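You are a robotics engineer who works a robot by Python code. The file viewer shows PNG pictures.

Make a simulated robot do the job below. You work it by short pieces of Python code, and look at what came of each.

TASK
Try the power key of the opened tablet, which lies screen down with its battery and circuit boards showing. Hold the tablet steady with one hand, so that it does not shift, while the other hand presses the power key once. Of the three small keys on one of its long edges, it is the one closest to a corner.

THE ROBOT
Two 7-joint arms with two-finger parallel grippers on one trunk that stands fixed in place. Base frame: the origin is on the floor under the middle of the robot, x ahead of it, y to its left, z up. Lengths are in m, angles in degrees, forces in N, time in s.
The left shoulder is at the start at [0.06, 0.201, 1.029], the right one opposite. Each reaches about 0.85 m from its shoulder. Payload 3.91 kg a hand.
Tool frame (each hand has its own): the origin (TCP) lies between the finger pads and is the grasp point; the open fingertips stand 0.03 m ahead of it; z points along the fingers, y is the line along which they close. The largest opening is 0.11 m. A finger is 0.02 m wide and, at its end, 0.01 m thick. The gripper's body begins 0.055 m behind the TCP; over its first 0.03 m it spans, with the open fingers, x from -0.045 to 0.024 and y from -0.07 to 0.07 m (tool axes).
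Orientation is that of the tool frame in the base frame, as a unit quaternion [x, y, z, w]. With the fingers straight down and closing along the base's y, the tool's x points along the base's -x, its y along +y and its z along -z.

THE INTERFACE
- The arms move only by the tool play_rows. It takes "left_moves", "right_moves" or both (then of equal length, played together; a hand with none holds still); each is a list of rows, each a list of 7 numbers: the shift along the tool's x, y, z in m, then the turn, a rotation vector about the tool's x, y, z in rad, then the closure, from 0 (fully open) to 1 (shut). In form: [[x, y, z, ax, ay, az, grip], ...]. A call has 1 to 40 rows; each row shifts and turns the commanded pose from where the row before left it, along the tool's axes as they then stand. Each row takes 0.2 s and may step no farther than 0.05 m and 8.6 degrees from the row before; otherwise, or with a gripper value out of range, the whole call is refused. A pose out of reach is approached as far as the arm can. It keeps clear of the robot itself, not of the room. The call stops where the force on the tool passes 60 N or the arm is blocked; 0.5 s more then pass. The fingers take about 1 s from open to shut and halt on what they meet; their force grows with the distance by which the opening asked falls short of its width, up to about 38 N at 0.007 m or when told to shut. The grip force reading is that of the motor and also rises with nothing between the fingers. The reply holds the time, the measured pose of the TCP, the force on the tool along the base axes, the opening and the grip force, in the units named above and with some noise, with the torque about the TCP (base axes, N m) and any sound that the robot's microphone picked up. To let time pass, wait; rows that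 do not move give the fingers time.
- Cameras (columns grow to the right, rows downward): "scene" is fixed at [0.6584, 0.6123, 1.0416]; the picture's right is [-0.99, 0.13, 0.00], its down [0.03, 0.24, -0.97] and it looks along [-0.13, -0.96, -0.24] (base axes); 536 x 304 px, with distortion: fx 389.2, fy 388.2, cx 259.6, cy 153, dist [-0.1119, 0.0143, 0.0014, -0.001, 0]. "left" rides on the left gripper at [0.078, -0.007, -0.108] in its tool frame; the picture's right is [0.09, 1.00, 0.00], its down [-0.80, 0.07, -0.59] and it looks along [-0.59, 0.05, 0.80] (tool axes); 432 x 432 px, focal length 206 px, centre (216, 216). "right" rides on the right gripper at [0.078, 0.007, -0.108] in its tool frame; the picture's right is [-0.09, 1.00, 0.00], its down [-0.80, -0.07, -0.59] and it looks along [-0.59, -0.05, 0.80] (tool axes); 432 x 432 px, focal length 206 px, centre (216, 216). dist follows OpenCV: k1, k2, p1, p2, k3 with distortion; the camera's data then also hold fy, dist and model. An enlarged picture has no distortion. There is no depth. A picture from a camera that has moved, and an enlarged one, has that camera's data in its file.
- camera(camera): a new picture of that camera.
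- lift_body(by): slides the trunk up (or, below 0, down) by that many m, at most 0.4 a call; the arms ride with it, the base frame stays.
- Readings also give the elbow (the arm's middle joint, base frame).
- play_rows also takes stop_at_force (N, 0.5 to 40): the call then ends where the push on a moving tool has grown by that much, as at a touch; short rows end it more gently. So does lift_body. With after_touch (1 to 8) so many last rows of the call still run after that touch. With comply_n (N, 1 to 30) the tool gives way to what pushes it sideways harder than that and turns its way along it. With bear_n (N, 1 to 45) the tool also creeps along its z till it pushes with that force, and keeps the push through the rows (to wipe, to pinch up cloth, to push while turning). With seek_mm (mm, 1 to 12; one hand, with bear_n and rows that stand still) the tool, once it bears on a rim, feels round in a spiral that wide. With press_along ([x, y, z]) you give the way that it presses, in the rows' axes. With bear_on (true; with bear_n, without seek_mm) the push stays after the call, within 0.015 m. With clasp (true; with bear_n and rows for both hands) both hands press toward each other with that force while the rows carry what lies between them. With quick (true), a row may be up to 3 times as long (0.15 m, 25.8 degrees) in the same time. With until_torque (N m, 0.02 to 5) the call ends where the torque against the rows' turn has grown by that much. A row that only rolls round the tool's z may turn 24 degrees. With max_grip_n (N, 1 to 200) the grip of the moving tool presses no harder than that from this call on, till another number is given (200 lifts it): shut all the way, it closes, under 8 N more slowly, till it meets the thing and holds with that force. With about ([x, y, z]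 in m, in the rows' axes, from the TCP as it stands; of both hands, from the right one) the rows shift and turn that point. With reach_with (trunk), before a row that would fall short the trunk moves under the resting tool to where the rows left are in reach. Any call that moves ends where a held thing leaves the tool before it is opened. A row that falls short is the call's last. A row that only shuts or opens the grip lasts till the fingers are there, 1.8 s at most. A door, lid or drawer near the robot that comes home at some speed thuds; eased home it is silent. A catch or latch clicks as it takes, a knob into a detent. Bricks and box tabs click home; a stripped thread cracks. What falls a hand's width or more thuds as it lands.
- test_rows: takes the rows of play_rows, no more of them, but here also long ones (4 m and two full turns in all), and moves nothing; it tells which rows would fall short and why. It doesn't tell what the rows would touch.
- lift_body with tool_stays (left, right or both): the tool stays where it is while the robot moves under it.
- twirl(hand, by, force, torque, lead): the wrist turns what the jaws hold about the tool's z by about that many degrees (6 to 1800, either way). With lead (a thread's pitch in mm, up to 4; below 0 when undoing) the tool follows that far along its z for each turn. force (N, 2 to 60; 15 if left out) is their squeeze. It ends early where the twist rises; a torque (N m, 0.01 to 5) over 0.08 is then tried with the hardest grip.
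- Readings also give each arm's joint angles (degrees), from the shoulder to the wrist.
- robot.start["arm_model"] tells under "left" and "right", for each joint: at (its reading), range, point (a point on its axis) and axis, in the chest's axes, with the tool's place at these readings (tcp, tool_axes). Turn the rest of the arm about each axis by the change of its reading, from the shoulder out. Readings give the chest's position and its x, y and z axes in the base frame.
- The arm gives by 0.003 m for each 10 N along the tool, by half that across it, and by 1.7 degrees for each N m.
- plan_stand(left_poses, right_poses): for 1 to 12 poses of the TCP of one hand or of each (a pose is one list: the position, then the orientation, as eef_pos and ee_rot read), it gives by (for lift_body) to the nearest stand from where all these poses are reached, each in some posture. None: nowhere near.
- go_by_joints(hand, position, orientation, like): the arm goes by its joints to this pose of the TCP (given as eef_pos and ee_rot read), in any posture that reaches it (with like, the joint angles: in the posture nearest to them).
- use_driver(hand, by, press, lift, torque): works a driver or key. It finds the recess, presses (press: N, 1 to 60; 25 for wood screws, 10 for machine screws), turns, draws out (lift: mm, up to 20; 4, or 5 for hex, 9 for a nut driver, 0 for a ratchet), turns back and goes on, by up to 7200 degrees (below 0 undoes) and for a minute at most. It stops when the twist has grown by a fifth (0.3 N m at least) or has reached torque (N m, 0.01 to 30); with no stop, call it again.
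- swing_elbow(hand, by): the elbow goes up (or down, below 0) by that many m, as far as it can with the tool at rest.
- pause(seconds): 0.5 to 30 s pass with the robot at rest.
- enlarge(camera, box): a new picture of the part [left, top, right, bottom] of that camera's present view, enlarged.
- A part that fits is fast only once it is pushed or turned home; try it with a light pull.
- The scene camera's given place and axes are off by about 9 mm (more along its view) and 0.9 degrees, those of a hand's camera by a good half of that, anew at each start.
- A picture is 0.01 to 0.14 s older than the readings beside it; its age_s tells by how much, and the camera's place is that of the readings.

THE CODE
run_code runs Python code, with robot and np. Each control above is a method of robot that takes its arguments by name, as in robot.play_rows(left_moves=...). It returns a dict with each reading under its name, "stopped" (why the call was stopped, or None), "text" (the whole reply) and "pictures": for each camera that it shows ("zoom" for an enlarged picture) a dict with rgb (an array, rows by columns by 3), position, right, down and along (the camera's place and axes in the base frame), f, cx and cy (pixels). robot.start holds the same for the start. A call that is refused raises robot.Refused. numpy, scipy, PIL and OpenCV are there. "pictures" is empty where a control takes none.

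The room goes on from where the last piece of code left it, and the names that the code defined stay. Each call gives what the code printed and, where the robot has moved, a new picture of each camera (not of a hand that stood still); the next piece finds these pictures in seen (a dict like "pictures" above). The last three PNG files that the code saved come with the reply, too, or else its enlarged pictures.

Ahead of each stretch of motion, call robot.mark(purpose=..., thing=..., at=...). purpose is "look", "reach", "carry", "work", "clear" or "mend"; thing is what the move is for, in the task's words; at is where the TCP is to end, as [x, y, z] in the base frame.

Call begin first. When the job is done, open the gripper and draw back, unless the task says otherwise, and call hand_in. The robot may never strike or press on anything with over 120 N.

Request:
begin()

```text
The code runs in /workdir/runs/start0.
time: 0.0
left_eef_pos: [0.4931, 0.143, 1.0249]
left_ee_rot: [0.0, 1.0, 0.0, -0.001]
left_ft_force: [-0.7, -0.6, 0.5]
left_moment: [-0.01, -0.01, 0.0]
left_width: 0.1101
left_gripper_force: 0.0
left_joint angles: [-17.9, 28.9, -2.6, 84.8, -18.9, 72.8, 22.3]
left_elbow: [0.2139, 0.2555, 1.3257]
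right_eef_pos: [0.5207, -0.2213, 0.9564]
right_ee_rot: [0.0, 1.0, 0.0, 0.0]
right_ft_force: [0.2, -0.3, -0.4]
right_moment: [0.02, -0.04, -0.02]
right_width: 0.11
right_gripper_force: 0.1
right_joint angles: [-16.2, 34.5, -19.0, 85.5, -10.7, 62.0, 5.4]
right_elbow: [0.2429, -0.2452, 1.3085]
trunk travel left (down, up): [-0.473, 0.117]
chest position: [0.003, 0.0005, 1.0295]
chest axes: [[1.0, 0.0, -0.0022], [0.0, 1.0, 0.0001], [0.0022, -0.0001, 1.0]]
at 0 s; pictures: scene, right, left
```

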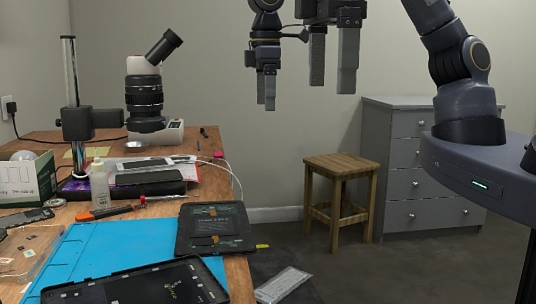

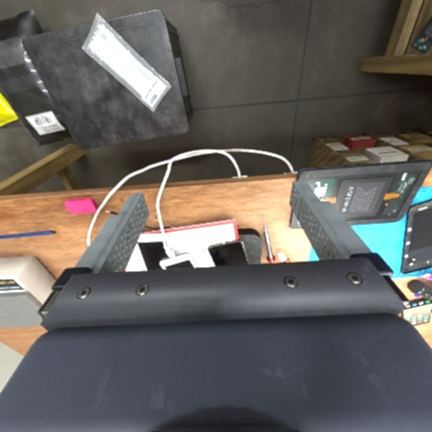

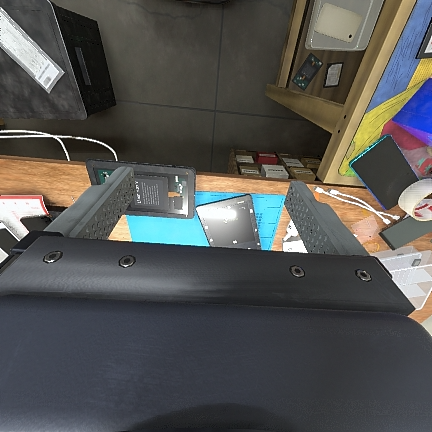

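```python
from PIL import Image
S=robot.start
print(S.keys())
for k,p in S['pictures'].items():
    print(k,{a:(b if a!='rgb' else b.shape) for a,b in p.items()})
z1=robot.enlarge(camera='scene',box=[160,180,280,270])
z2=robot.enlarge(camera='left',box=[80,135,210,235])
z3=robot.enlarge(camera='right',box=[285,130,432,250])
for i,z in enumerate([z1,z2,z3]):
    p=z['pictures']['zoom']
    print({a:(b if a!='rgb' else b.shape) for a,b in p.items()})
    Image.fromarray(p['rgb']).save(f'z{i}.png')
```

```text
dict_keys(['stopped', 'text', 'time', 'left_eef_pos', 'left_ee_rot', 'left_ft_force', 'left_moment', 'left_width', 'left_gripper_force', 'left_joint angles', 'left_elbow', 'right_eef_pos', 'right_ee_rot', 'right_ft_force', 'right_moment', 'right_width', 'right_gripper_force', 'right_joint angles', 'right_elbow', 'trunk travel left (down, up)', 'chest position', 'chest axes', 'pictures', 'arm_model'])
scene {'position': array([0.6584, 0.6123, 1.0416]), 'right': array([-0.9915,  0.1303,  0.    ]), 'down': array([ 0.0314,  0.2386, -0.9706]), 'along': array([-0.1265, -0.9623, -0.2407]), 'f': 389.2, 'cx': 259.6, 'cy': 153.0, 'fy': 388.2, 'dist': array([-0.1119,  0.0143,  0.0014, -0.001 ,  0.    ]), 'model': 'radial', 'age_s': 0.084, 'rgb': (304, 536, 3)}
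right {'position': array([ 0.4438, -0.2148,  1.0653]), 'right': array([ 8.96e-02,  9.96e-01, -5.00e-04]), 'down': array([ 0.8021, -0.0719,  0.5929]), 'along': array([ 0.5904, -0.0535, -0.8053]), 'f': 206.5, 'cx': 216.0, 'cy': 216.0, 'age_s': 0.043, 'rgb': (432, 432, 3)}
left {'position': array([0.416 , 0.1366, 1.1335]), 'right': array([-0.088 ,  0.9961,  0.001 ]), 'down': array([0.8016, 0.0702, 0.5937]), 'along': array([ 0.5913,  0.053 , -0.8046]), 'f': 206.5, 'cx': 216.0, 'cy': 216.0, 'age_s': 0.028, 'rgb': (432, 432, 3)}
{'position': array([0.6584, 0.6123, 1.0416]), 'right': array([-0.9915,  0.1303,  0.    ]), 'down': array([ 0.0314,  0.2386, -0.9706]), 'along': array([-0.1265, -0.9623, -0.2407]), 'f': 1294.5, 'cx': 401.9, 'cy': -90.2, 'age_s': 0.084, 'rgb': (306, 536, 3)}
{'position': array([0.416 , 0.1366, 1.1335]), 'right': array([-0.088 ,  0.9961,  0.001 ]), 'down': array([0.8016, 0.0702, 0.5937]), 'along': array([ 0.5913,  0.053 , -0.8046]), 'f': 686.2, 'cx': 451.9, 'cy': 319.0, 'age_s': 0.028, 'rgb': (432, 432, 3)}
{'position': array([ 0.4438, -0.2148,  1.0653]), 'right': array([ 8.96e-02,  9.96e-01, -5.00e-04]), 'down': array([ 0.8021, -0.0719,  0.5929]), 'along': array([ 0.5904, -0.0535, -0.8053]), 'f': 606.8, 'cx': -202.8, 'cy': 292.4, 'age_s': 0.043, 'rgb': (432, 432, 3)}
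at 0 s; pictures: z0.png, z1.png, z2.png
```

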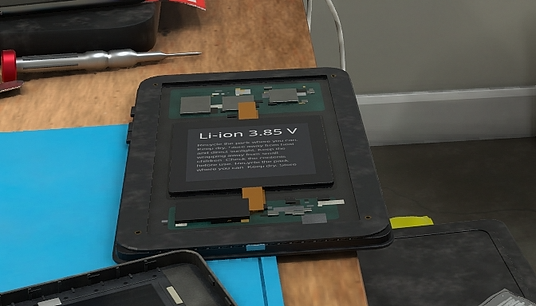

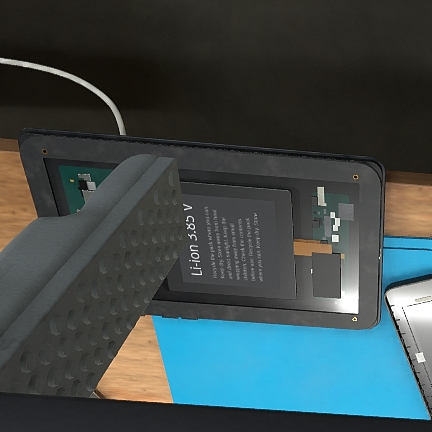

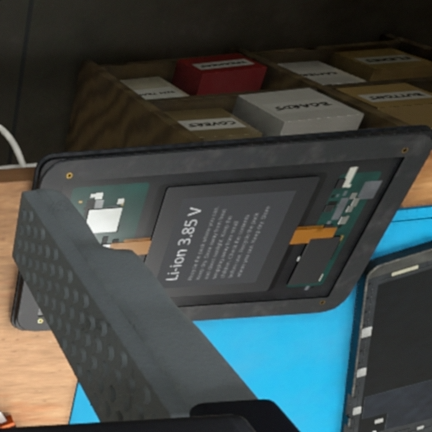

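```python
def zoom(cam,box,name,scale=1.6):
    z=robot.enlarge(camera=cam,box=box)
    p=z['pictures']['zoom']
    im=Image.fromarray(p['rgb'])
    if scale!=1:
        im=im.resize((int(im.width*scale),int(im.height*scale)),Image.LANCZOS)
    im.save(name+'.png')
    p=dict(p); p['scale']=scale
    print(name,p['f'],p['cx'],p['cy'],p['rgb'].shape)
    return p
sa=zoom('scene',[165,195,205,225],'sa',2)
sb=zoom('scene',[165,190,265,265],'sb',2)
sc=zoom('scene',[0,130,290,304],'sc',2)
```

```text
sa 3895.2 1019.7 -422.6 (306, 536, 3)
sb 1552.6 448.3 -148.1 (306, 536, 3)
sc 639.1 470.8 40.3 (306, 536, 3)
at 0 s; pictures: sa.png, sb.png, sc.png
```

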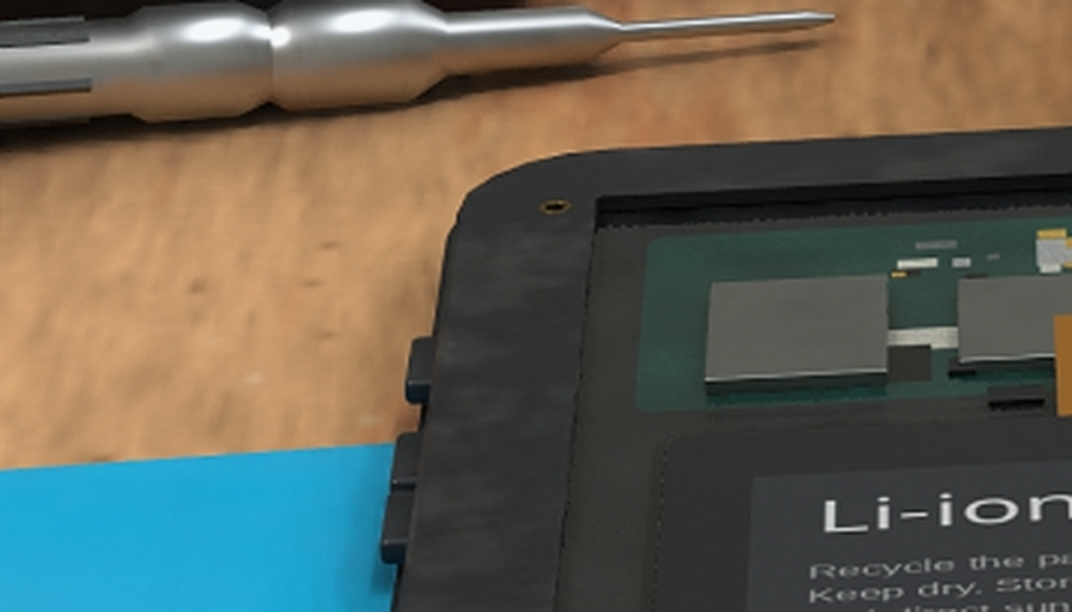

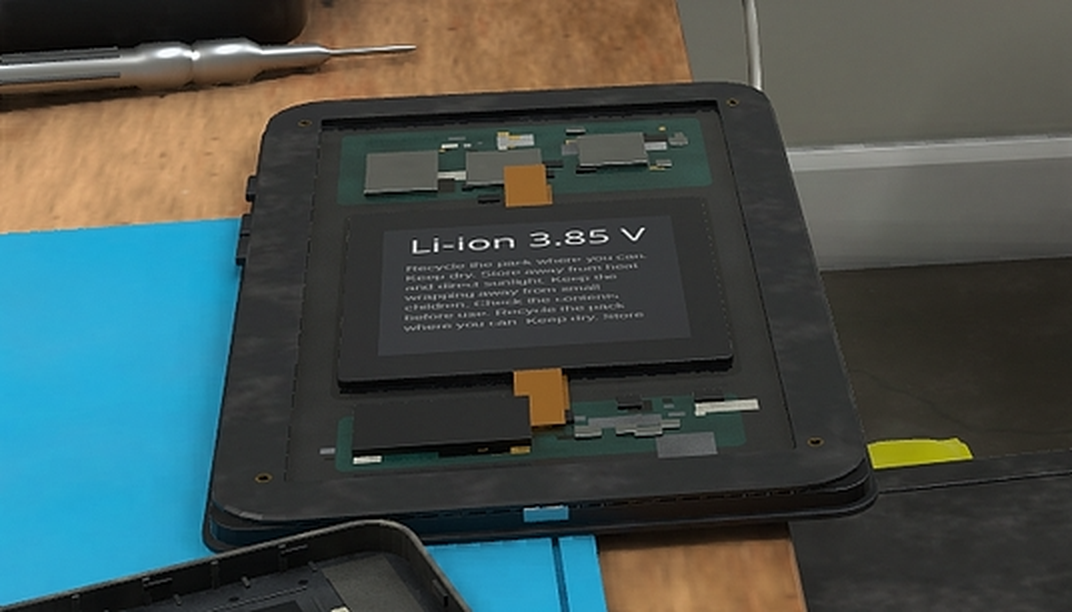

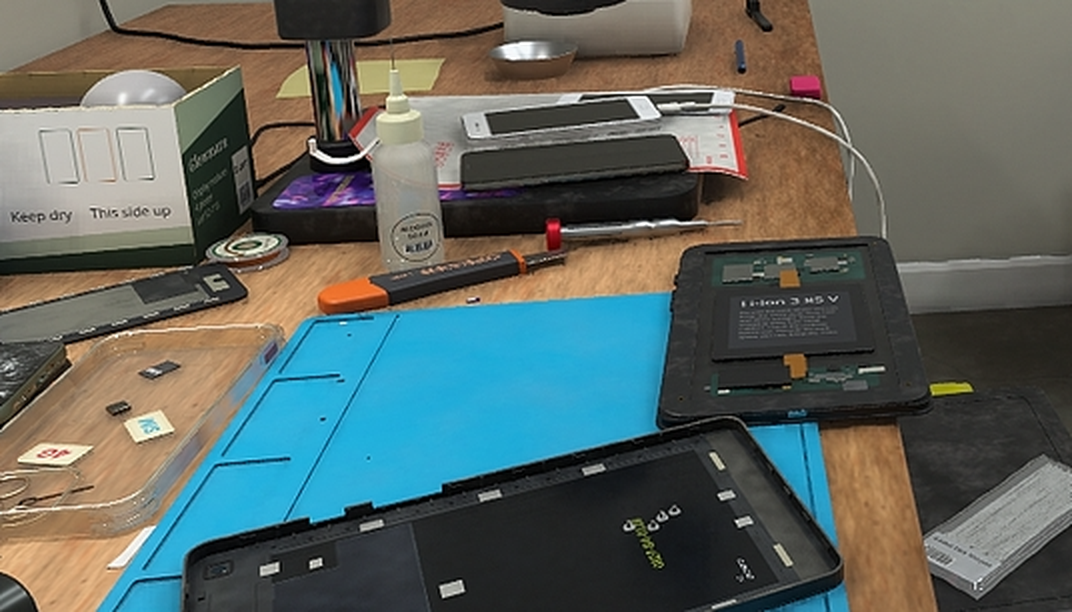

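```python
la=zoom('left',[80,145,200,235],'la',2.4)
ra=zoom('right',[285,130,432,250],'ra',2.4)
lb=zoom('left',[110,185,170,245],'lb',2.4)
```

```text
la 743.3 489.6 309.6 (432, 432, 3)
ra 606.8 -202.8 292.4 (432, 432, 3)
lb 1486.7 763.2 223.2 (432, 432, 3)
at 0 s; pictures: la.png, ra.png, lb.png
```

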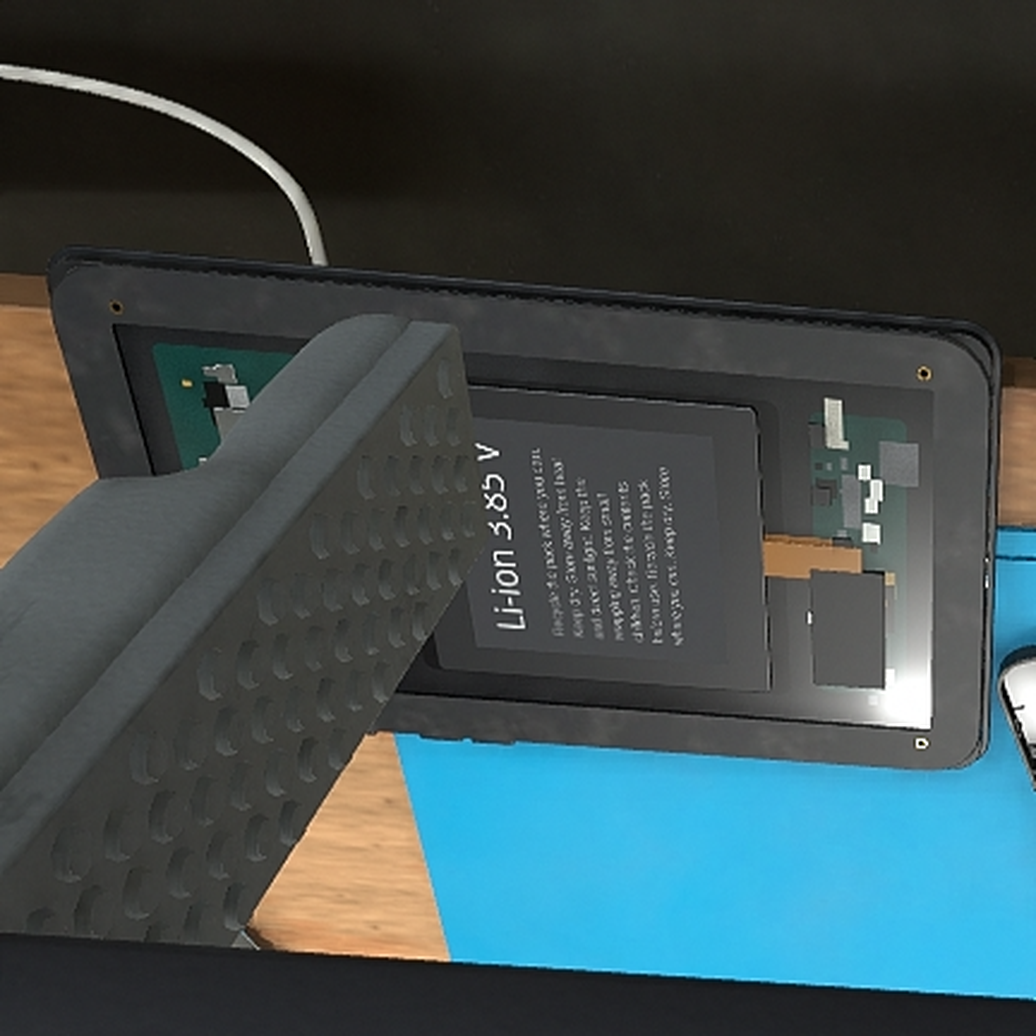

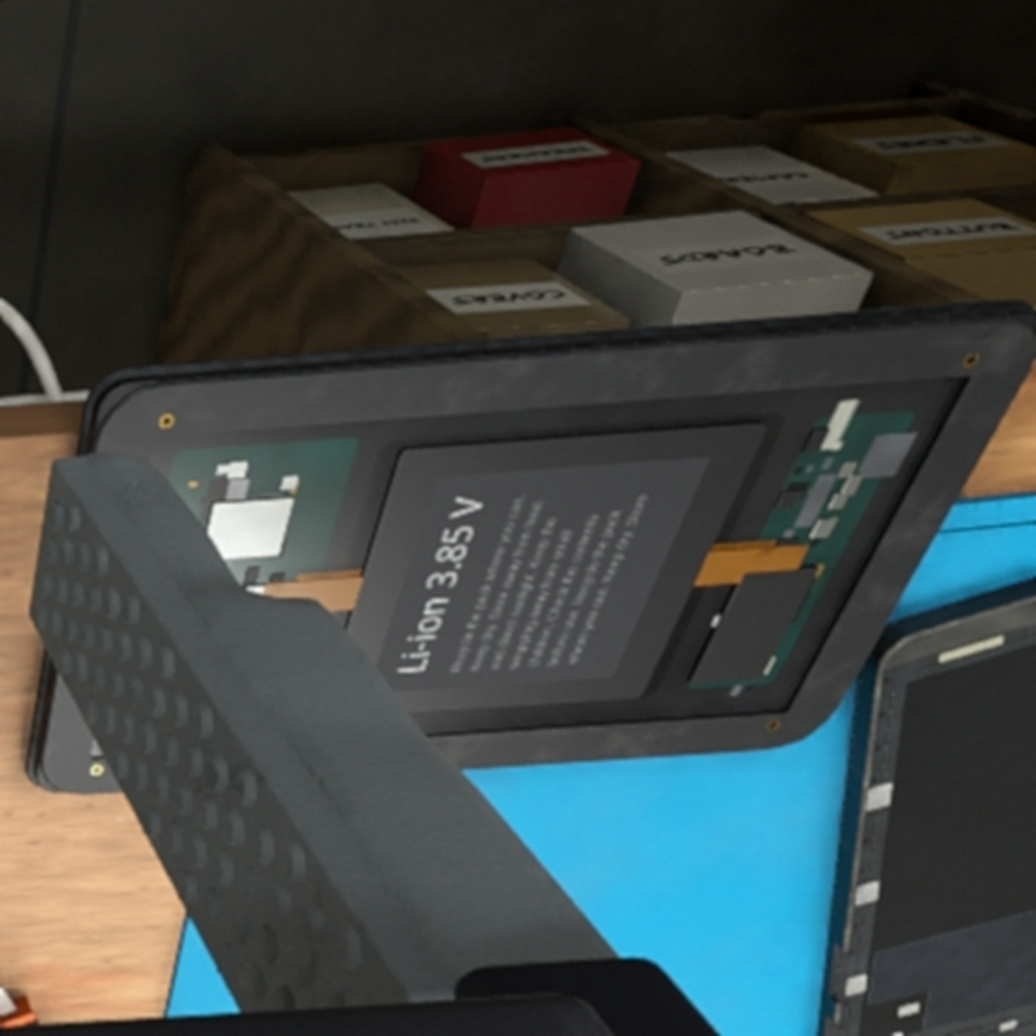

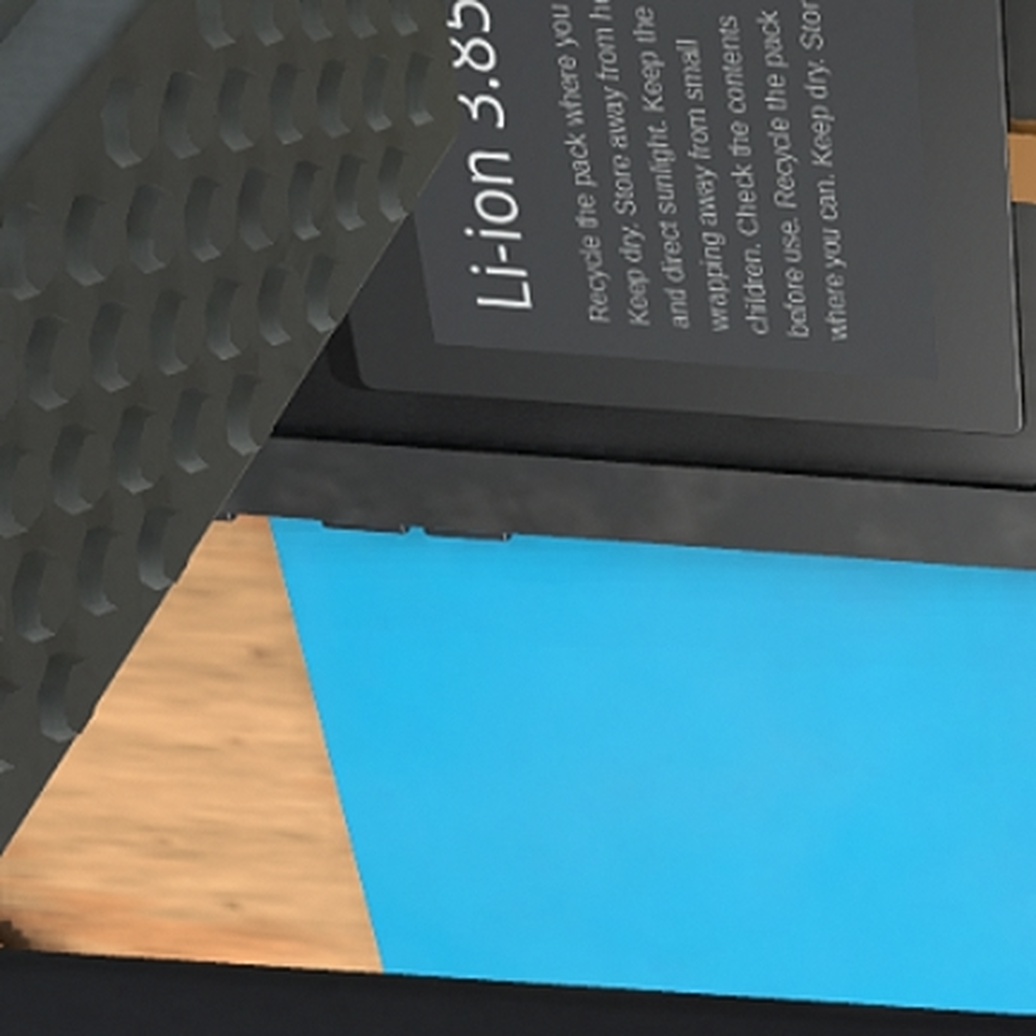

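```python
np.set_printoptions(precision=4,suppress=True)
from scipy.spatial.transform import Rotation as Rot
def ray(p,u,v):
    s=p.get('scale',1)
    u=u/s;v=v/s
    d=p['along']+p['right']*(u-p['cx'])/p['f']+p['down']*(v-p['cy'])/p.get('fy',p['f'])
    return np.array(p['position']),d/np.linalg.norm(d)
def tri(obs):
    A=np.zeros((3,3));b=np.zeros(3);rs=[]
    for p,u,v in obs:
        o,d=ray(p,u,v);M=np.eye(3)-np.outer(d,d);A+=M;b+=M@o;rs.append((o,M))
    x=np.linalg.solve(A,b)
    return x,[round(float(np.linalg.norm(M@(x-o)))*1000,1) for o,M in rs]
def onz(p,u,v,z):
    o,d=ray(p,u,v);return o+d*(z-o[2])/d[2]
def proj(p,X):
    d=np.array(X)-p['position'];s=p.get('scale',1)
    return np.array([p['cx']+p['f']*(d@p['right'])/(d@p['along']),p['cy']+p['f']*(d@p['down'])/(d@p['along'])])*s
OBS={
'NR':[(sb,733,103),(la,116,307),(ra,166,421)],
'NL':[(sb,815,441),(la,924,373),(ra,970,359)],
'FL':[(sb,263,478),(la,921.5,743.5),(ra,773,725)],
'FR':[(sb,305,123),(ra,97,770)],
}
P={}
for k,o in OBS.items():
    P[k],r=tri(o);print(k,P[k],r)
    if len(o)==3:
        print('   ',tri(o[1:]),tri(o[:2]),tri([o[0],o[2]]))
for a,b in [('NR','NL'),('FR','FL'),('NR','FR'),('NL','FL')]:print(a,b,np.linalg.norm(P[a]-P[b]))
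print(S['arm_model'])
```

```text
NR [ 0.5988 -0.0828  0.7657] [8.9, 8.9, 0.5]
    (array([ 0.5956, -0.0816,  0.7625]), [4.4, 4.4]) (array([ 0.599 , -0.0841,  0.7647]), [8.9, 8.9]) (array([ 0.6022, -0.0838,  0.7685]), [4.4, 4.4])
NL [0.5987 0.0915 0.7655] [8.2, 9.4, 1.9]
    (array([0.5981, 0.0951, 0.7582]), [4.7, 4.7]) (array([0.5977, 0.0934, 0.7675]), [8.7, 8.7]) (array([0.6016, 0.087 , 0.7682]), [3.2, 3.2])
FL [0.7009 0.0919 0.765 ] [7.3, 7.5, 1.8]
    (array([0.7021, 0.0948, 0.758 ]), [3.4, 3.4]) (array([0.6997, 0.0941, 0.7672]), [7.2, 7.2]) (array([0.7028, 0.0882, 0.7673]), [3.4, 3.4])
FR [ 0.7035 -0.0835  0.7678] [4.5, 4.5]
NR NL 0.17435031247727723
FR FL 0.17542114289051575
NR FR 0.10475549396258393
NL FL 0.10218774114240435
{'left': {'at': [-17.88, 28.89, -2.55, 84.8, -18.95, 72.77, 22.26], 'range': [[-129.0, 129.0], [-84.0, 118.0], [-147.0, 147.0], [2.0, 152.0], [-164.0, 164.0], [-115.0, 115.0], [-172.0, 172.0]], 'point': [[0.0581, 0.1463, -0.1508], [0.0578, 0.2015, 0.0003], [0.1042, 0.2178, 0.089], [0.2125, 0.2559, 0.2958], [0.3009, 0.2198, 0.2666], [0.4886, 0.143, 0.2043], [0.4889, 0.143, 0.1343]], 'axis': [[-0.002, 0.343, 0.9393], [0.3077, 0.894, -0.3258], [-0.4579, -0.161, -0.8743], [0.2703, 0.9117, -0.3094], [-0.8849, 0.3618, 0.2933], [0.3788, 0.9255, 0.0011], [-0.0032, 0.0001, 1.0]], 'slides': [False, False, False, False, False, False, False], 'tcp': [0.4893, 0.143, -0.0007], 'tool_axes': [[-1.0, 0.0, -0.0032], [0.0, 1.0, -0.0001], [0.0032, -0.0001, -1.0]]}, 'right': {'at': [-16.16, 34.5, -18.98, 85.47, -10.7, 61.98, 5.39], 'range': [[-129.0, 129.0], [-84.0, 118.0], [-147.0, 147.0], [2.0, 152.0], [-164.0, 164.0], [-115.0, 115.0], [-172.0, 172.0]], 'point': [[0.0581, -0.1461, -0.1508], [0.0578, -0.2013, 0.0004], [0.1127, -0.2149, 0.0845], [0.241, -0.2467,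 0.2807], [0.3289, -0.2385, 0.2341], [0.5157, -0.2209, 0.135], [0.516, -0.2209, 0.065]], 'axis': [[0.002, 0.3428, -0.9394], [-0.279, 0.9023, 0.3287], [0.5423, -0.1345, 0.8294], [-0.006, 0.9865, 0.1638], [0.8804, 0.0829, -0.467], [-0.0939, 0.9956, -0.0003], [0.0032, 0.0, -1.0]], 'slides': [False, False, False, False, False, False, False], 'tcp': [0.5164, -0.2209, -0.07], 'tool_axes': [[-1.0, 0.0, -0.0032], [0.0, 1.0, 0.0], [0.0032, 0.0, -1.0]]}}
at 0 s; pictures: none, as the robot has not moved
```

```python
sf=zoom('scene',[235,0,385,120],'sf',2)
sg=zoom('scene',[245,60,295,116],'sg',2)
sh=zoom('scene',[300,50,370,100],'sh',2)
```

```text
sf 950.0 140.3 387.1 (306, 536, 3)
sg 2095.5 211.2 506.3 (306, 536, 3)
sh 2295.2 -183.6 620.9 (306, 536, 3)
at 0 s; pictures: sf.png, sg.png, sh.png
```

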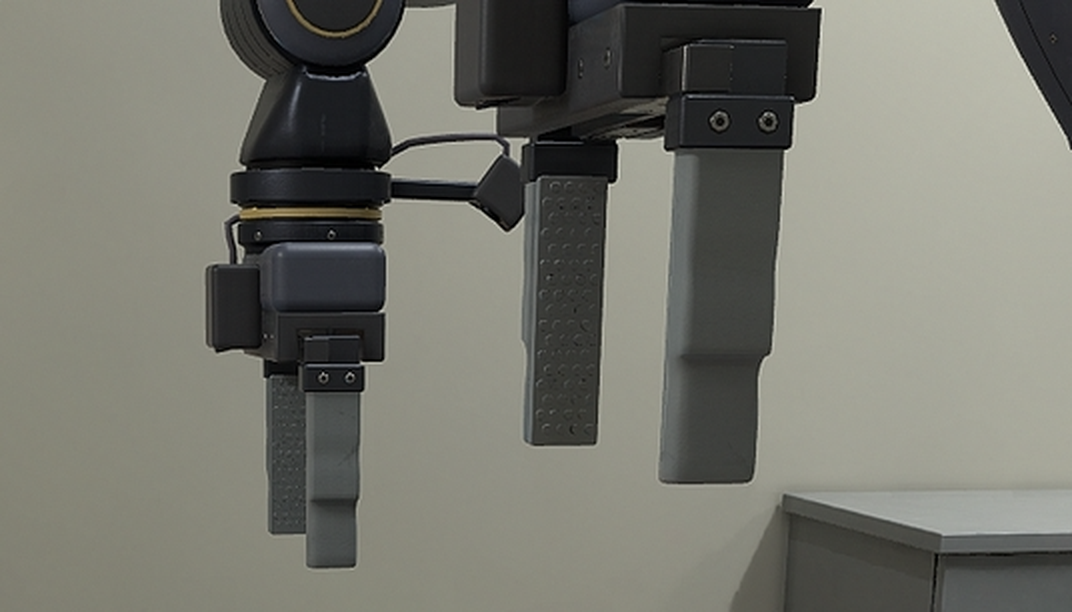

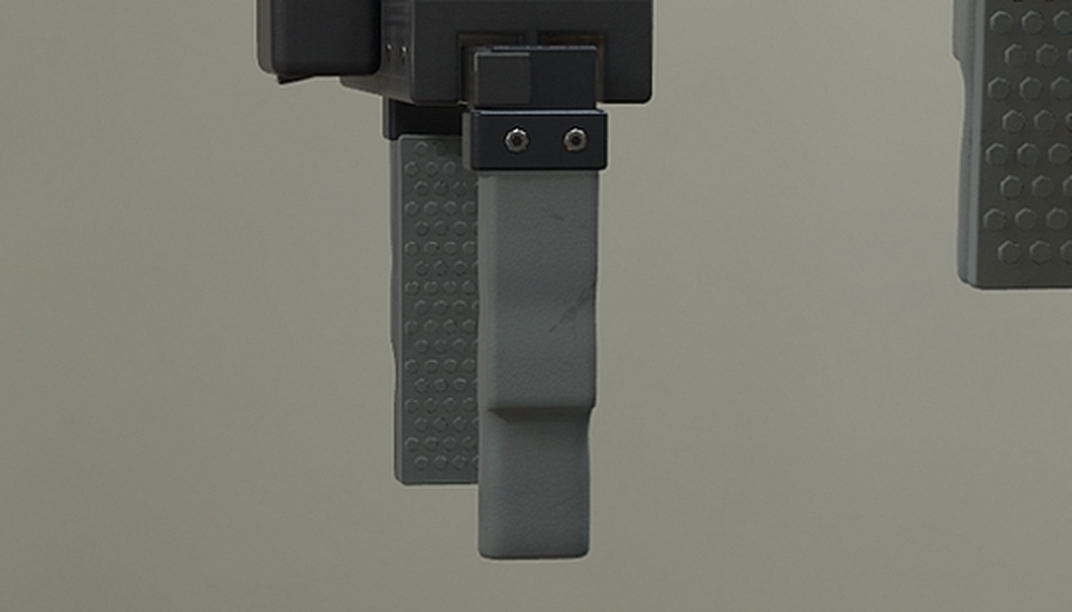

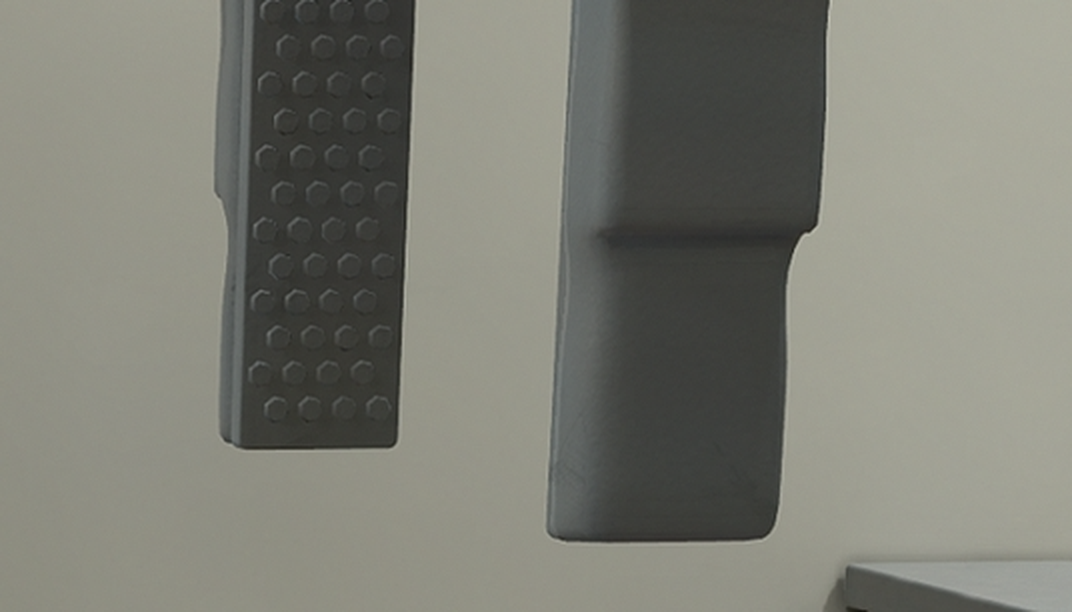

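```python
lc=zoom('left',[190,160,330,260],'lc',2.4)
rb=zoom('right',[50,150,180,260],'rb',2.4)
rc=zoom('right',[215,160,325,270],'rc',2.4)
def pose(r,h):
    return np.array(r[h+'_eef_pos']),Rot.from_quat(r[h+'_ee_rot']).as_matrix()
for h,ps in (('left',[la,lc,sh]),('right',[ra,rb,rc,sg])):
    t,R=pose(S,h)
    for sx in(1,-1):
        for sy in (1,-1):
            X=t+R@np.array([.01*sx,.055*sy,.03])
            print(h,sx,sy,[proj(p,X).round(0) for p in ps])
```

```text
lc 637.1 80.2 234.5 (432, 432, 3)
rb 686.2 551.6 252.6 (432, 432, 3)
rc 810.9 3.9 219.9 (432, 432, 3)
left 1 1 [array([1812.,  463.]), array([738., 323.]), array([906., 614.])]
left 1 -1 [array([521., 359.]), array([-368.,  234.]), array([533., 514.])]
left -1 1 [array([1748.,  655.]), array([683., 487.]), array([702., 618.])]
left -1 -1 [array([550., 566.]), array([-343.,  411.]), array([368., 516.])]
right 1 1 [array([ 46., 387.]), array([1926.,  250.]), array([721., 107.]), array([659., 599.])]
right 1 -1 [array([-1006.,   473.]), array([736., 348.]), array([-685.,  222.]), array([565., 525.])]
right -1 1 [array([ 23., 555.]), array([1900.,  441.]), array([690., 332.]), array([555., 601.])]
right -1 -1 [array([-954.,  630.]), array([796., 525.]), array([-615.,  432.]), array([473., 527.])]
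at 0 s; pictures: lc.png, rb.png, rc.png
```

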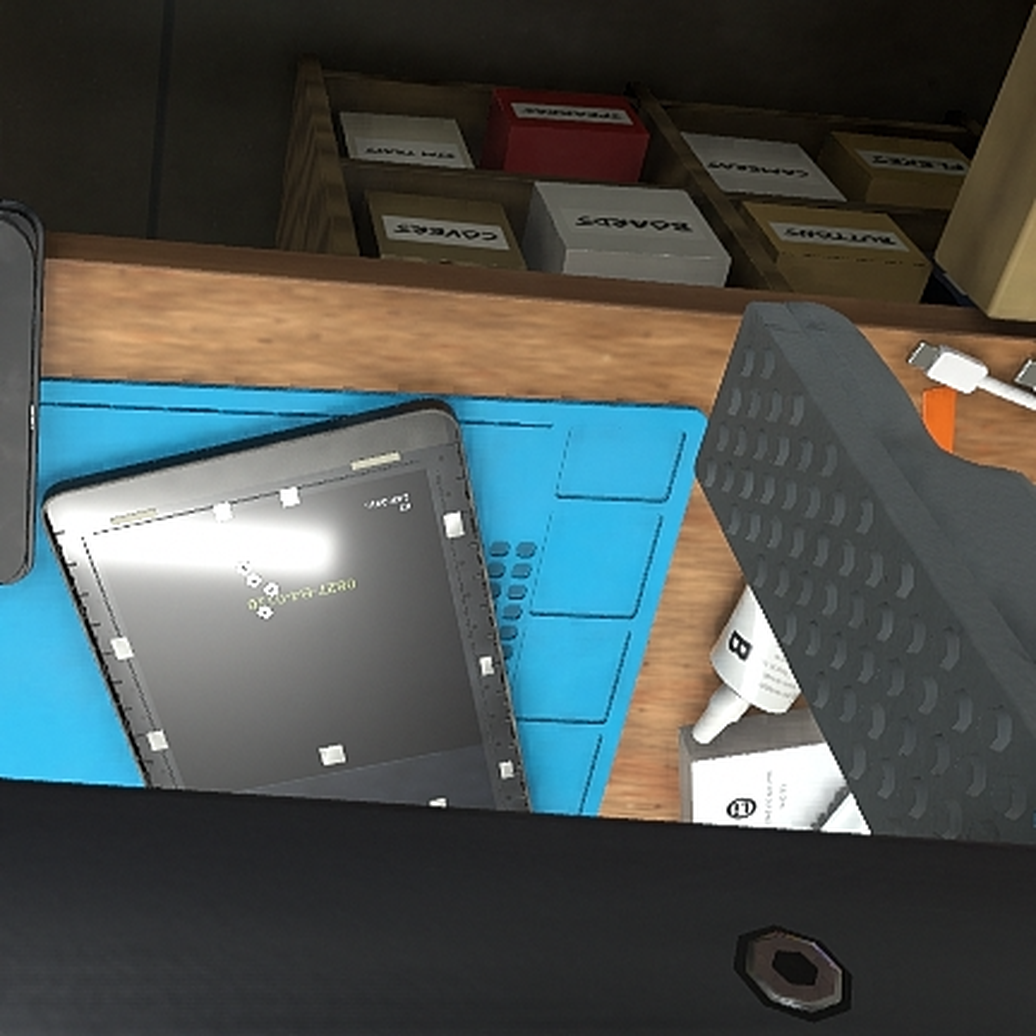

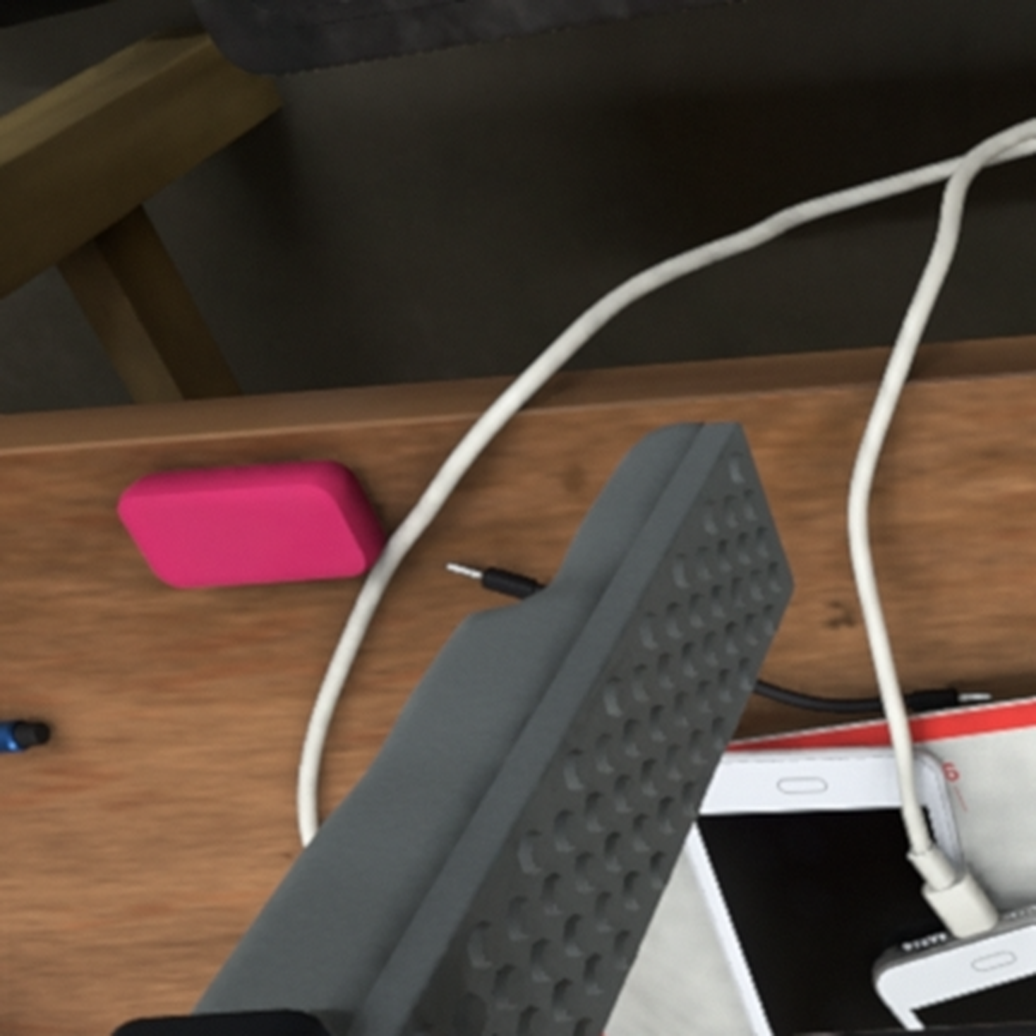

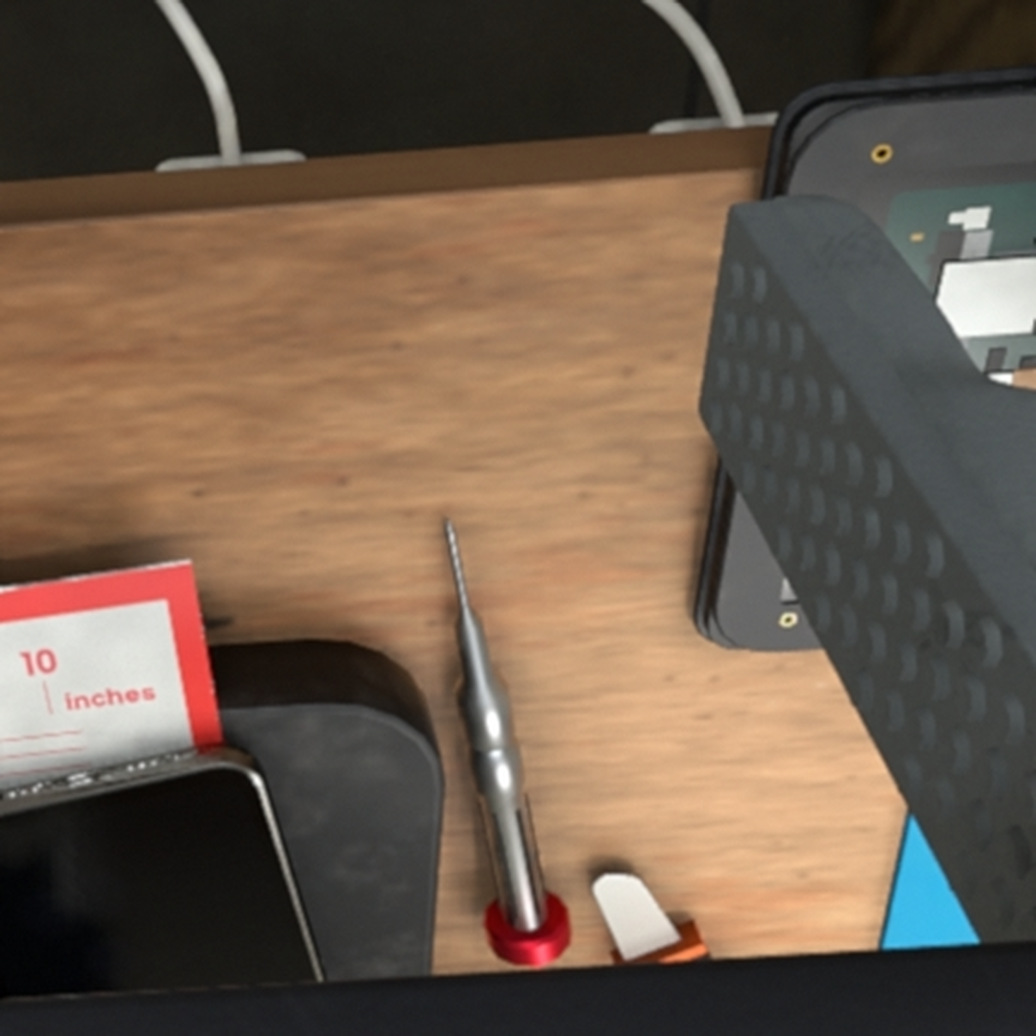

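```python
from scipy.optimize import least_squares
for p in (sa,sb,sc,sf,sg,sh):p['cam']='scene'
for p in (la,lb,lc):p['cam']='left'
for p in (ra,rb,rc):p['cam']='right'
CI={'scene':0,'left':1,'right':2}
def corr(p,cp):
    c=cp[CI[p['cam']]]
    B=np.array([p['right'],p['down'],p['along']]).T
    B2=B@Rot.from_rotvec(c[3:]).as_matrix()
    q=dict(p);q['position']=p['position']+B@c[:3];q['right'],q['down'],q['along']=B2.T
    return q
OBS={
'NR':[(sb,733,103),(la,116,307),(ra,166.5,421),(rc,881.5,153)],
'NL':[(sb,815,441),(la,924,373),(ra,970,359)],
'FL':[(sb,263,478),(la,921.5,743.5),(ra,773,725)],
'FR':[(sb,305,123),(ra,97,770),(rc,788,620),(sa,555,206.5)],
'drv':[(sb,416,48),(rc,448,519)],
'batNL':[(sb,733,356),(la,757,406),(ra,765,424)],
'batFL':[(sb,337,381),(la,771,690),(ra,643,697)],
'labFL':[(sb,378,356),(la,729,665),(ra,617,678)],
'labNL':[(sb,691,337),(la,713,436),(ra,709,458)],
'clip1':[(sc,593,469),(lc,121,648),(ra,879,796)],
'clip2':[(sc,490,496),(lc,156,741),(ra,867,893)],
'clip3':[(sc,452,589),(lc,332,755)],
'clip4':[(sc,726,496),(lc,222,512)],
'redbox':[(lc,645,134),(ra,640,163)],
'redbox2':[(lc,507,121),(ra,485,178)],
'whbox':[(lc,729,257),(ra,873,271)],
'whbox2':[(lc,567,245),(ra,681,293)],
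'paper':[(sc,747,179),(rc,191,561)],
'gold':[(sb,662,129),(la,187,384),(rc,917,237)],
}
LP=pose(S,'left');RP=pose(S,'right')
FIN=[(sh,LP,-1,-1,.11,241,448),(sh,LP,1,-1,.11,397,447),(sh,LP,-1,1,.11,546,538),
(sg,RP,-1,-1,.11,403,485),(sg,RP,-1,1,.11,478,555),
(la,LP,1,-1,.11,456,324),(la,LP,-1,-1,.11,479,548),(lc,LP,1,1,.11,748,302),(lc,LP,-1,1,.11,694,470),
(ra,RP,1,1,.11,53,461),(ra,RP,-1,1,.11,29,614),(rb,RP,1,-1,.11,741,422),(rb,RP,-1,-1,.11,794,590)]
def BA(verbose=True):
    names=list(OBS)
    x0=np.concatenate([np.zeros(21)]+[tri(OBS[n])[0] for n in names])
    def res(x):
        cp=x[:18].reshape(3,6);fg=x[18:21];pts=x[21:].reshape(-1,3);r=[]
        cache={}
        def C(p):
            if id(p) not in cache:cache[id(p)]=corr(p,cp)
            return cache[id(p)]
        for n,X in zip(names,pts):
            for p,u,v in OBS[n]:
                q=C(p);dist=np.linalg.norm(X-q['position'])
                sig=np.hypot(1.5,0.0003/dist*p['f']*p['scale'])
                r+=list((proj(q,X)-[u,v])/sig)
        for p,(t,R),sx,sy,w,u,v in FIN:
            X=t+R@np.array([(.01+fg[0])*sx,(w/2+fg[1])*sy,.03+fg[2]])
            q=C(p);dist=np.linalg.norm(X-q['position'])
            sig=np.hypot(2,0.0004/dist*p['f']*p['scale'])
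            r+=list((proj(q,X)-[u,v])/sig)
        for i in range(3):
            k=1 if i==0 else .6
            r+=list(cp[i,:3]/(.007*k))+list(cp[i,3:]/(np.radians(.7)*k))
        r+=list(fg/.001)
        return np.array(r)
    s=least_squares(res,x0,loss='soft_l1',x_scale=0.01)
    cov=np.linalg.inv(s.jac.T@s.jac);sd=np.sqrt(np.diag(cov))
    cp=s.x[:18].reshape(3,6);pts=dict(zip(names,s.x[21:].reshape(-1,3)))
    if verbose:
        print('cost',s.cost,len(s.fun)-len(s.x));print(cp[:,:3]*1000,np.degrees(cp[:,3:]),s.x[18:21])
        i=0
        for j,n in enumerate(names):
            m=2*len(OBS[n]);print(n,pts[n],(sd[21+3*j:24+3*j]*1000).round(1),s.fun[i:i+m].round(1));i+=m
        print(s.fun[i:i+2*len(FIN)].round(1))
    return cp,pts
cp,P=BA()
```

```text
cost 17.586129707693097 71
[[  7.9293   8.4858 -16.0909]
 [  2.446    2.0268   5.7703]
 [ -1.9869  -6.8284  -3.2391]] [[-0.1479  0.4425  0.2829]
 [ 0.1941 -0.0714 -0.1483]
 [-0.1264  0.5002 -0.1342]] [-0.0002  0.0013 -0.0002]
NR [ 0.5945 -0.078   0.7591] [1.2 0.6 1.7] [-0.1 -0.1  0.2 -0.4 -0.2  0.2  0.1  0.1]
NL [0.5944 0.0981 0.7592] [1.4 0.9 1.9] [ 0.3  0.1  0.   0.1 -0.1  0.2]
FL [0.6971 0.0982 0.7596] [1.8 1.  2.2] [-0.1 -0.1  0.1 -0.2 -0.   0.1]
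FR [ 0.6971 -0.0783  0.7598] [1.5 0.7 1.9] [-0.   0.  -0.3  0.3  0.3 -0.2  0.   0. ]
drv [ 0.6716 -0.1465  0.7522] [1.3 0.7 1.8] [ 0.3  0.2 -0.   0.3]
batNL [0.6067 0.0596 0.7588] [1.4 1.  1.9] [-0.1  0.7 -1.7  1.3  0.5 -0.8]
batFL [0.6846 0.0602 0.7595] [1.6 0.9 2.1] [ 0.7  0.2  0.1  1.1 -0.2 -0.1]
labFL [0.6771 0.0506 0.76  ] [1.6 0.9 2. ] [ 0.  -0.5  0.8  0.3 -0.4 -0.5]
labNL [0.6145 0.0499 0.7591] [1.4 0.8 1.9] [-0.3  0.1 -0.4  0.3  0.2 -0.6]
clip1 [0.7302 0.1439 0.7545] [2.1 1.2 2.4] [ 0.2  0.1  0.  -0.2 -0.   0.3]
clip2 [0.7686 0.158  0.7546] [2.3 1.3 2.6] [-0.4 -0.3  0.1 -0.6  0.   0.1]
clip3 [0.77   0.2172 0.7546] [2.4 1.7 2.5] [-0.2 -0.2  0.1 -0.3]
clip4 [0.6758 0.1706 0.7539] [1.9 1.3 2.3] [-0.2 -0.1  0.1 -0.2]
redbox [0.7686 0.4761 0.1249] [ 7.6  9.3 17.1] [ 0.  -0.4  0.   0.4]
redbox2 [0.7697 0.382  0.1229] [ 7.3  7.3 16.1] [-0.   0.5 -0.  -0.4]
whbox [0.7692 0.4794 0.3157] [ 6.5  8.1 12.1] [ 0.1 -0.8  0.   0.7]
whbox2 [0.7743 0.3868 0.31  ] [ 6.2  6.3 11.3] [-0.1  0.9 -0.  -0.7]
paper [ 0.669  -0.1984  0.7635] [1.5 0.8 2. ] [ 0.7  0.4 -0.   0.3]
gold [ 0.6126 -0.068   0.7573] [1.2 0.7 1.7] [-0.2  0.1 -0.1 -0.6  0.1  0.3]
[-0.4  0.5 -0.   0.1  0.5 -0.3 -0.8 -0.4  0.4 -0.5 -0.8  0.2  1.5 -2.1
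  0.4  0.2 -0.3  0.5 -0.2 -0.5 -0.2  0.5 -0.2  0.1  0.5 -0.4]
at 0 s; pictures: none, as the robot has not moved
```

```python
zt=0.7597
def Z(p,u,v,z=None):return onz(corr(p,cp),u,v,zt if z is None else z)
print('far edge top (left cam)',Z(lb,290,518),Z(lb,600,540),Z(lb,1000,567))
print('rim inner (left cam)',Z(lb,300,437),Z(lb,1000,489))
print('far edge top (scene)',Z(sa,449,240),Z(sa,421,430),Z(sa,403,580),Z(sb,212,480))
print('rim inner (scene)',Z(sa,598,198),Z(sa,565,560),Z(sb,286,482))
print('near edge',Z(sb,775,120),Z(sb,864,450),'right end',Z(sb,500,91),'left end',Z(sb,560,505))
for zz in (zt-.001,zt-.002,zt-.003):
    print(zz,'keys left cam',Z(lb,236,518,zz),Z(lb,322,527,zz),Z(lb,410,532,zz),Z(lb,424,534,zz),Z(lb,511,540,zz))
    print('    keys scene',Z(sa,412,338,zz),Z(sa,406,374,zz),Z(sa,398,434,zz),Z(sa,390,484,zz),Z(sa,388,495,zz),Z(sa,382,537,zz))
print('key end bottom', [Z(sa,407,404,zz) for zz in (zt-.004,zt-.005,zt-.006)])
print('mat edge',Z(lb,272,520,.751),Z(lb,383,968,.751),Z(sa,0,468,.751),Z(sa,390,443,.751))
print('knife',Z(sc,566,262,.75),Z(sc,520,278,.75),Z(sc,330,313,.75),'bottle',Z(sc,410,268,.75),'driver cap',Z(sc,553,250,.75),'bit',Z(sc,472,301,.75))
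print('cover',Z(sc,735,420,.76),Z(sc,190,550,.76))
si=zoom('scene',[165,235,215,265],'si',2);si['cam']='scene'
sj=zoom('scene',[215,232,265,262],'sj',2);sj['cam']='scene'
sk=zoom('scene',[170,203,190,225],'sk',2);sk['cam']='scene'
```

```text
far edge top (left cam) [ 0.7062 -0.0341  0.7597] [0.7062 0.0051 0.7597] [0.7059 0.0563 0.7597]
rim inner (left cam) [ 0.6932 -0.0308  0.7597] [0.6934 0.0569 0.7597]
far edge top (scene) [ 0.7066 -0.0712  0.7597] [ 0.7065 -0.0261  0.7597] [0.7061 0.0059 0.7597] [0.7063 0.098  0.7597]
rim inner (scene) [ 0.6931 -0.0799  0.7597] [0.6927 0.0038 0.7597] [0.6928 0.1008 0.7597]
near edge [ 0.5856 -0.0638  0.7597] [0.5859 0.1039 0.7597] right end [ 0.6505 -0.0927  0.7597] left end [0.6431 0.1167 0.7597]
0.7587 keys left cam [ 0.7076 -0.0415  0.7587] [ 0.7081 -0.0307  0.7587] [ 0.7079 -0.0195  0.7587] [ 0.708  -0.0178  0.7587] [ 0.708  -0.0067  0.7587]
    keys scene [ 0.7088 -0.05    0.7587] [ 0.7088 -0.0416  0.7587] [ 0.7087 -0.0279  0.7587] [ 0.7087 -0.0169  0.7587] [ 0.7087 -0.0145  0.7587] [ 0.7087 -0.0056  0.7587]
0.7577 keys left cam [ 0.7084 -0.042   0.7577] [ 0.7089 -0.0312  0.7577] [ 0.7086 -0.02    0.7577] [ 0.7088 -0.0182  0.7577] [ 0.7088 -0.0071  0.7577]
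    keys scene [ 0.709  -0.0525  0.7577] [ 0.709  -0.044   0.7577] [ 0.7089 -0.0303  0.7577] [ 0.7089 -0.0192  0.7577] [ 0.7089 -0.0168  0.7577] [ 0.7089 -0.0079  0.7577]
0.7567 keys left cam [ 0.7092 -0.0425  0.7567] [ 0.7096 -0.0316  0.7567] [ 0.7094 -0.0204  0.7567] [ 0.7096 -0.0186  0.7567] [ 0.7095 -0.0075  0.7567]
    keys scene [ 0.7092 -0.0549  0.7567] [ 0.7093 -0.0464  0.7567] [ 0.7091 -0.0326  0.7567] [ 0.7091 -0.0216  0.7567] [ 0.7091 -0.0192  0.7567] [ 0.7091 -0.0102  0.7567]
key end bottom [array([ 0.7089, -0.0418,  0.7557]), array([ 0.7091, -0.0442,  0.7547]), array([ 0.7093, -0.0466,  0.7537])]
mat edge [ 0.7135 -0.0406  0.751 ] [ 0.7937 -0.0381  0.751 ] [ 0.7455 -0.0436  0.751 ] [ 0.7108 -0.0441  0.751 ]
knife [ 0.7754 -0.1003  0.75  ] [ 0.7981 -0.0793  0.75  ] [ 0.8908 -0.0446  0.75  ] bottle [ 0.8645 -0.1042  0.75  ] driver cap [ 0.7859 -0.1212  0.75  ] bit [ 0.8185 -0.0499  0.75  ]
cover [0.6726 0.1214 0.76  ] [0.867  0.1883 0.76  ]
si 3816.5 958.2 -810.4 (306, 536, 3)
sj 3872.4 464.5 -790.9 (306, 536, 3)
sk 5297.4 1358.9 -684.9 (306, 536, 3)
at 0 s; pictures: si.png, sj.png, sk.png
```

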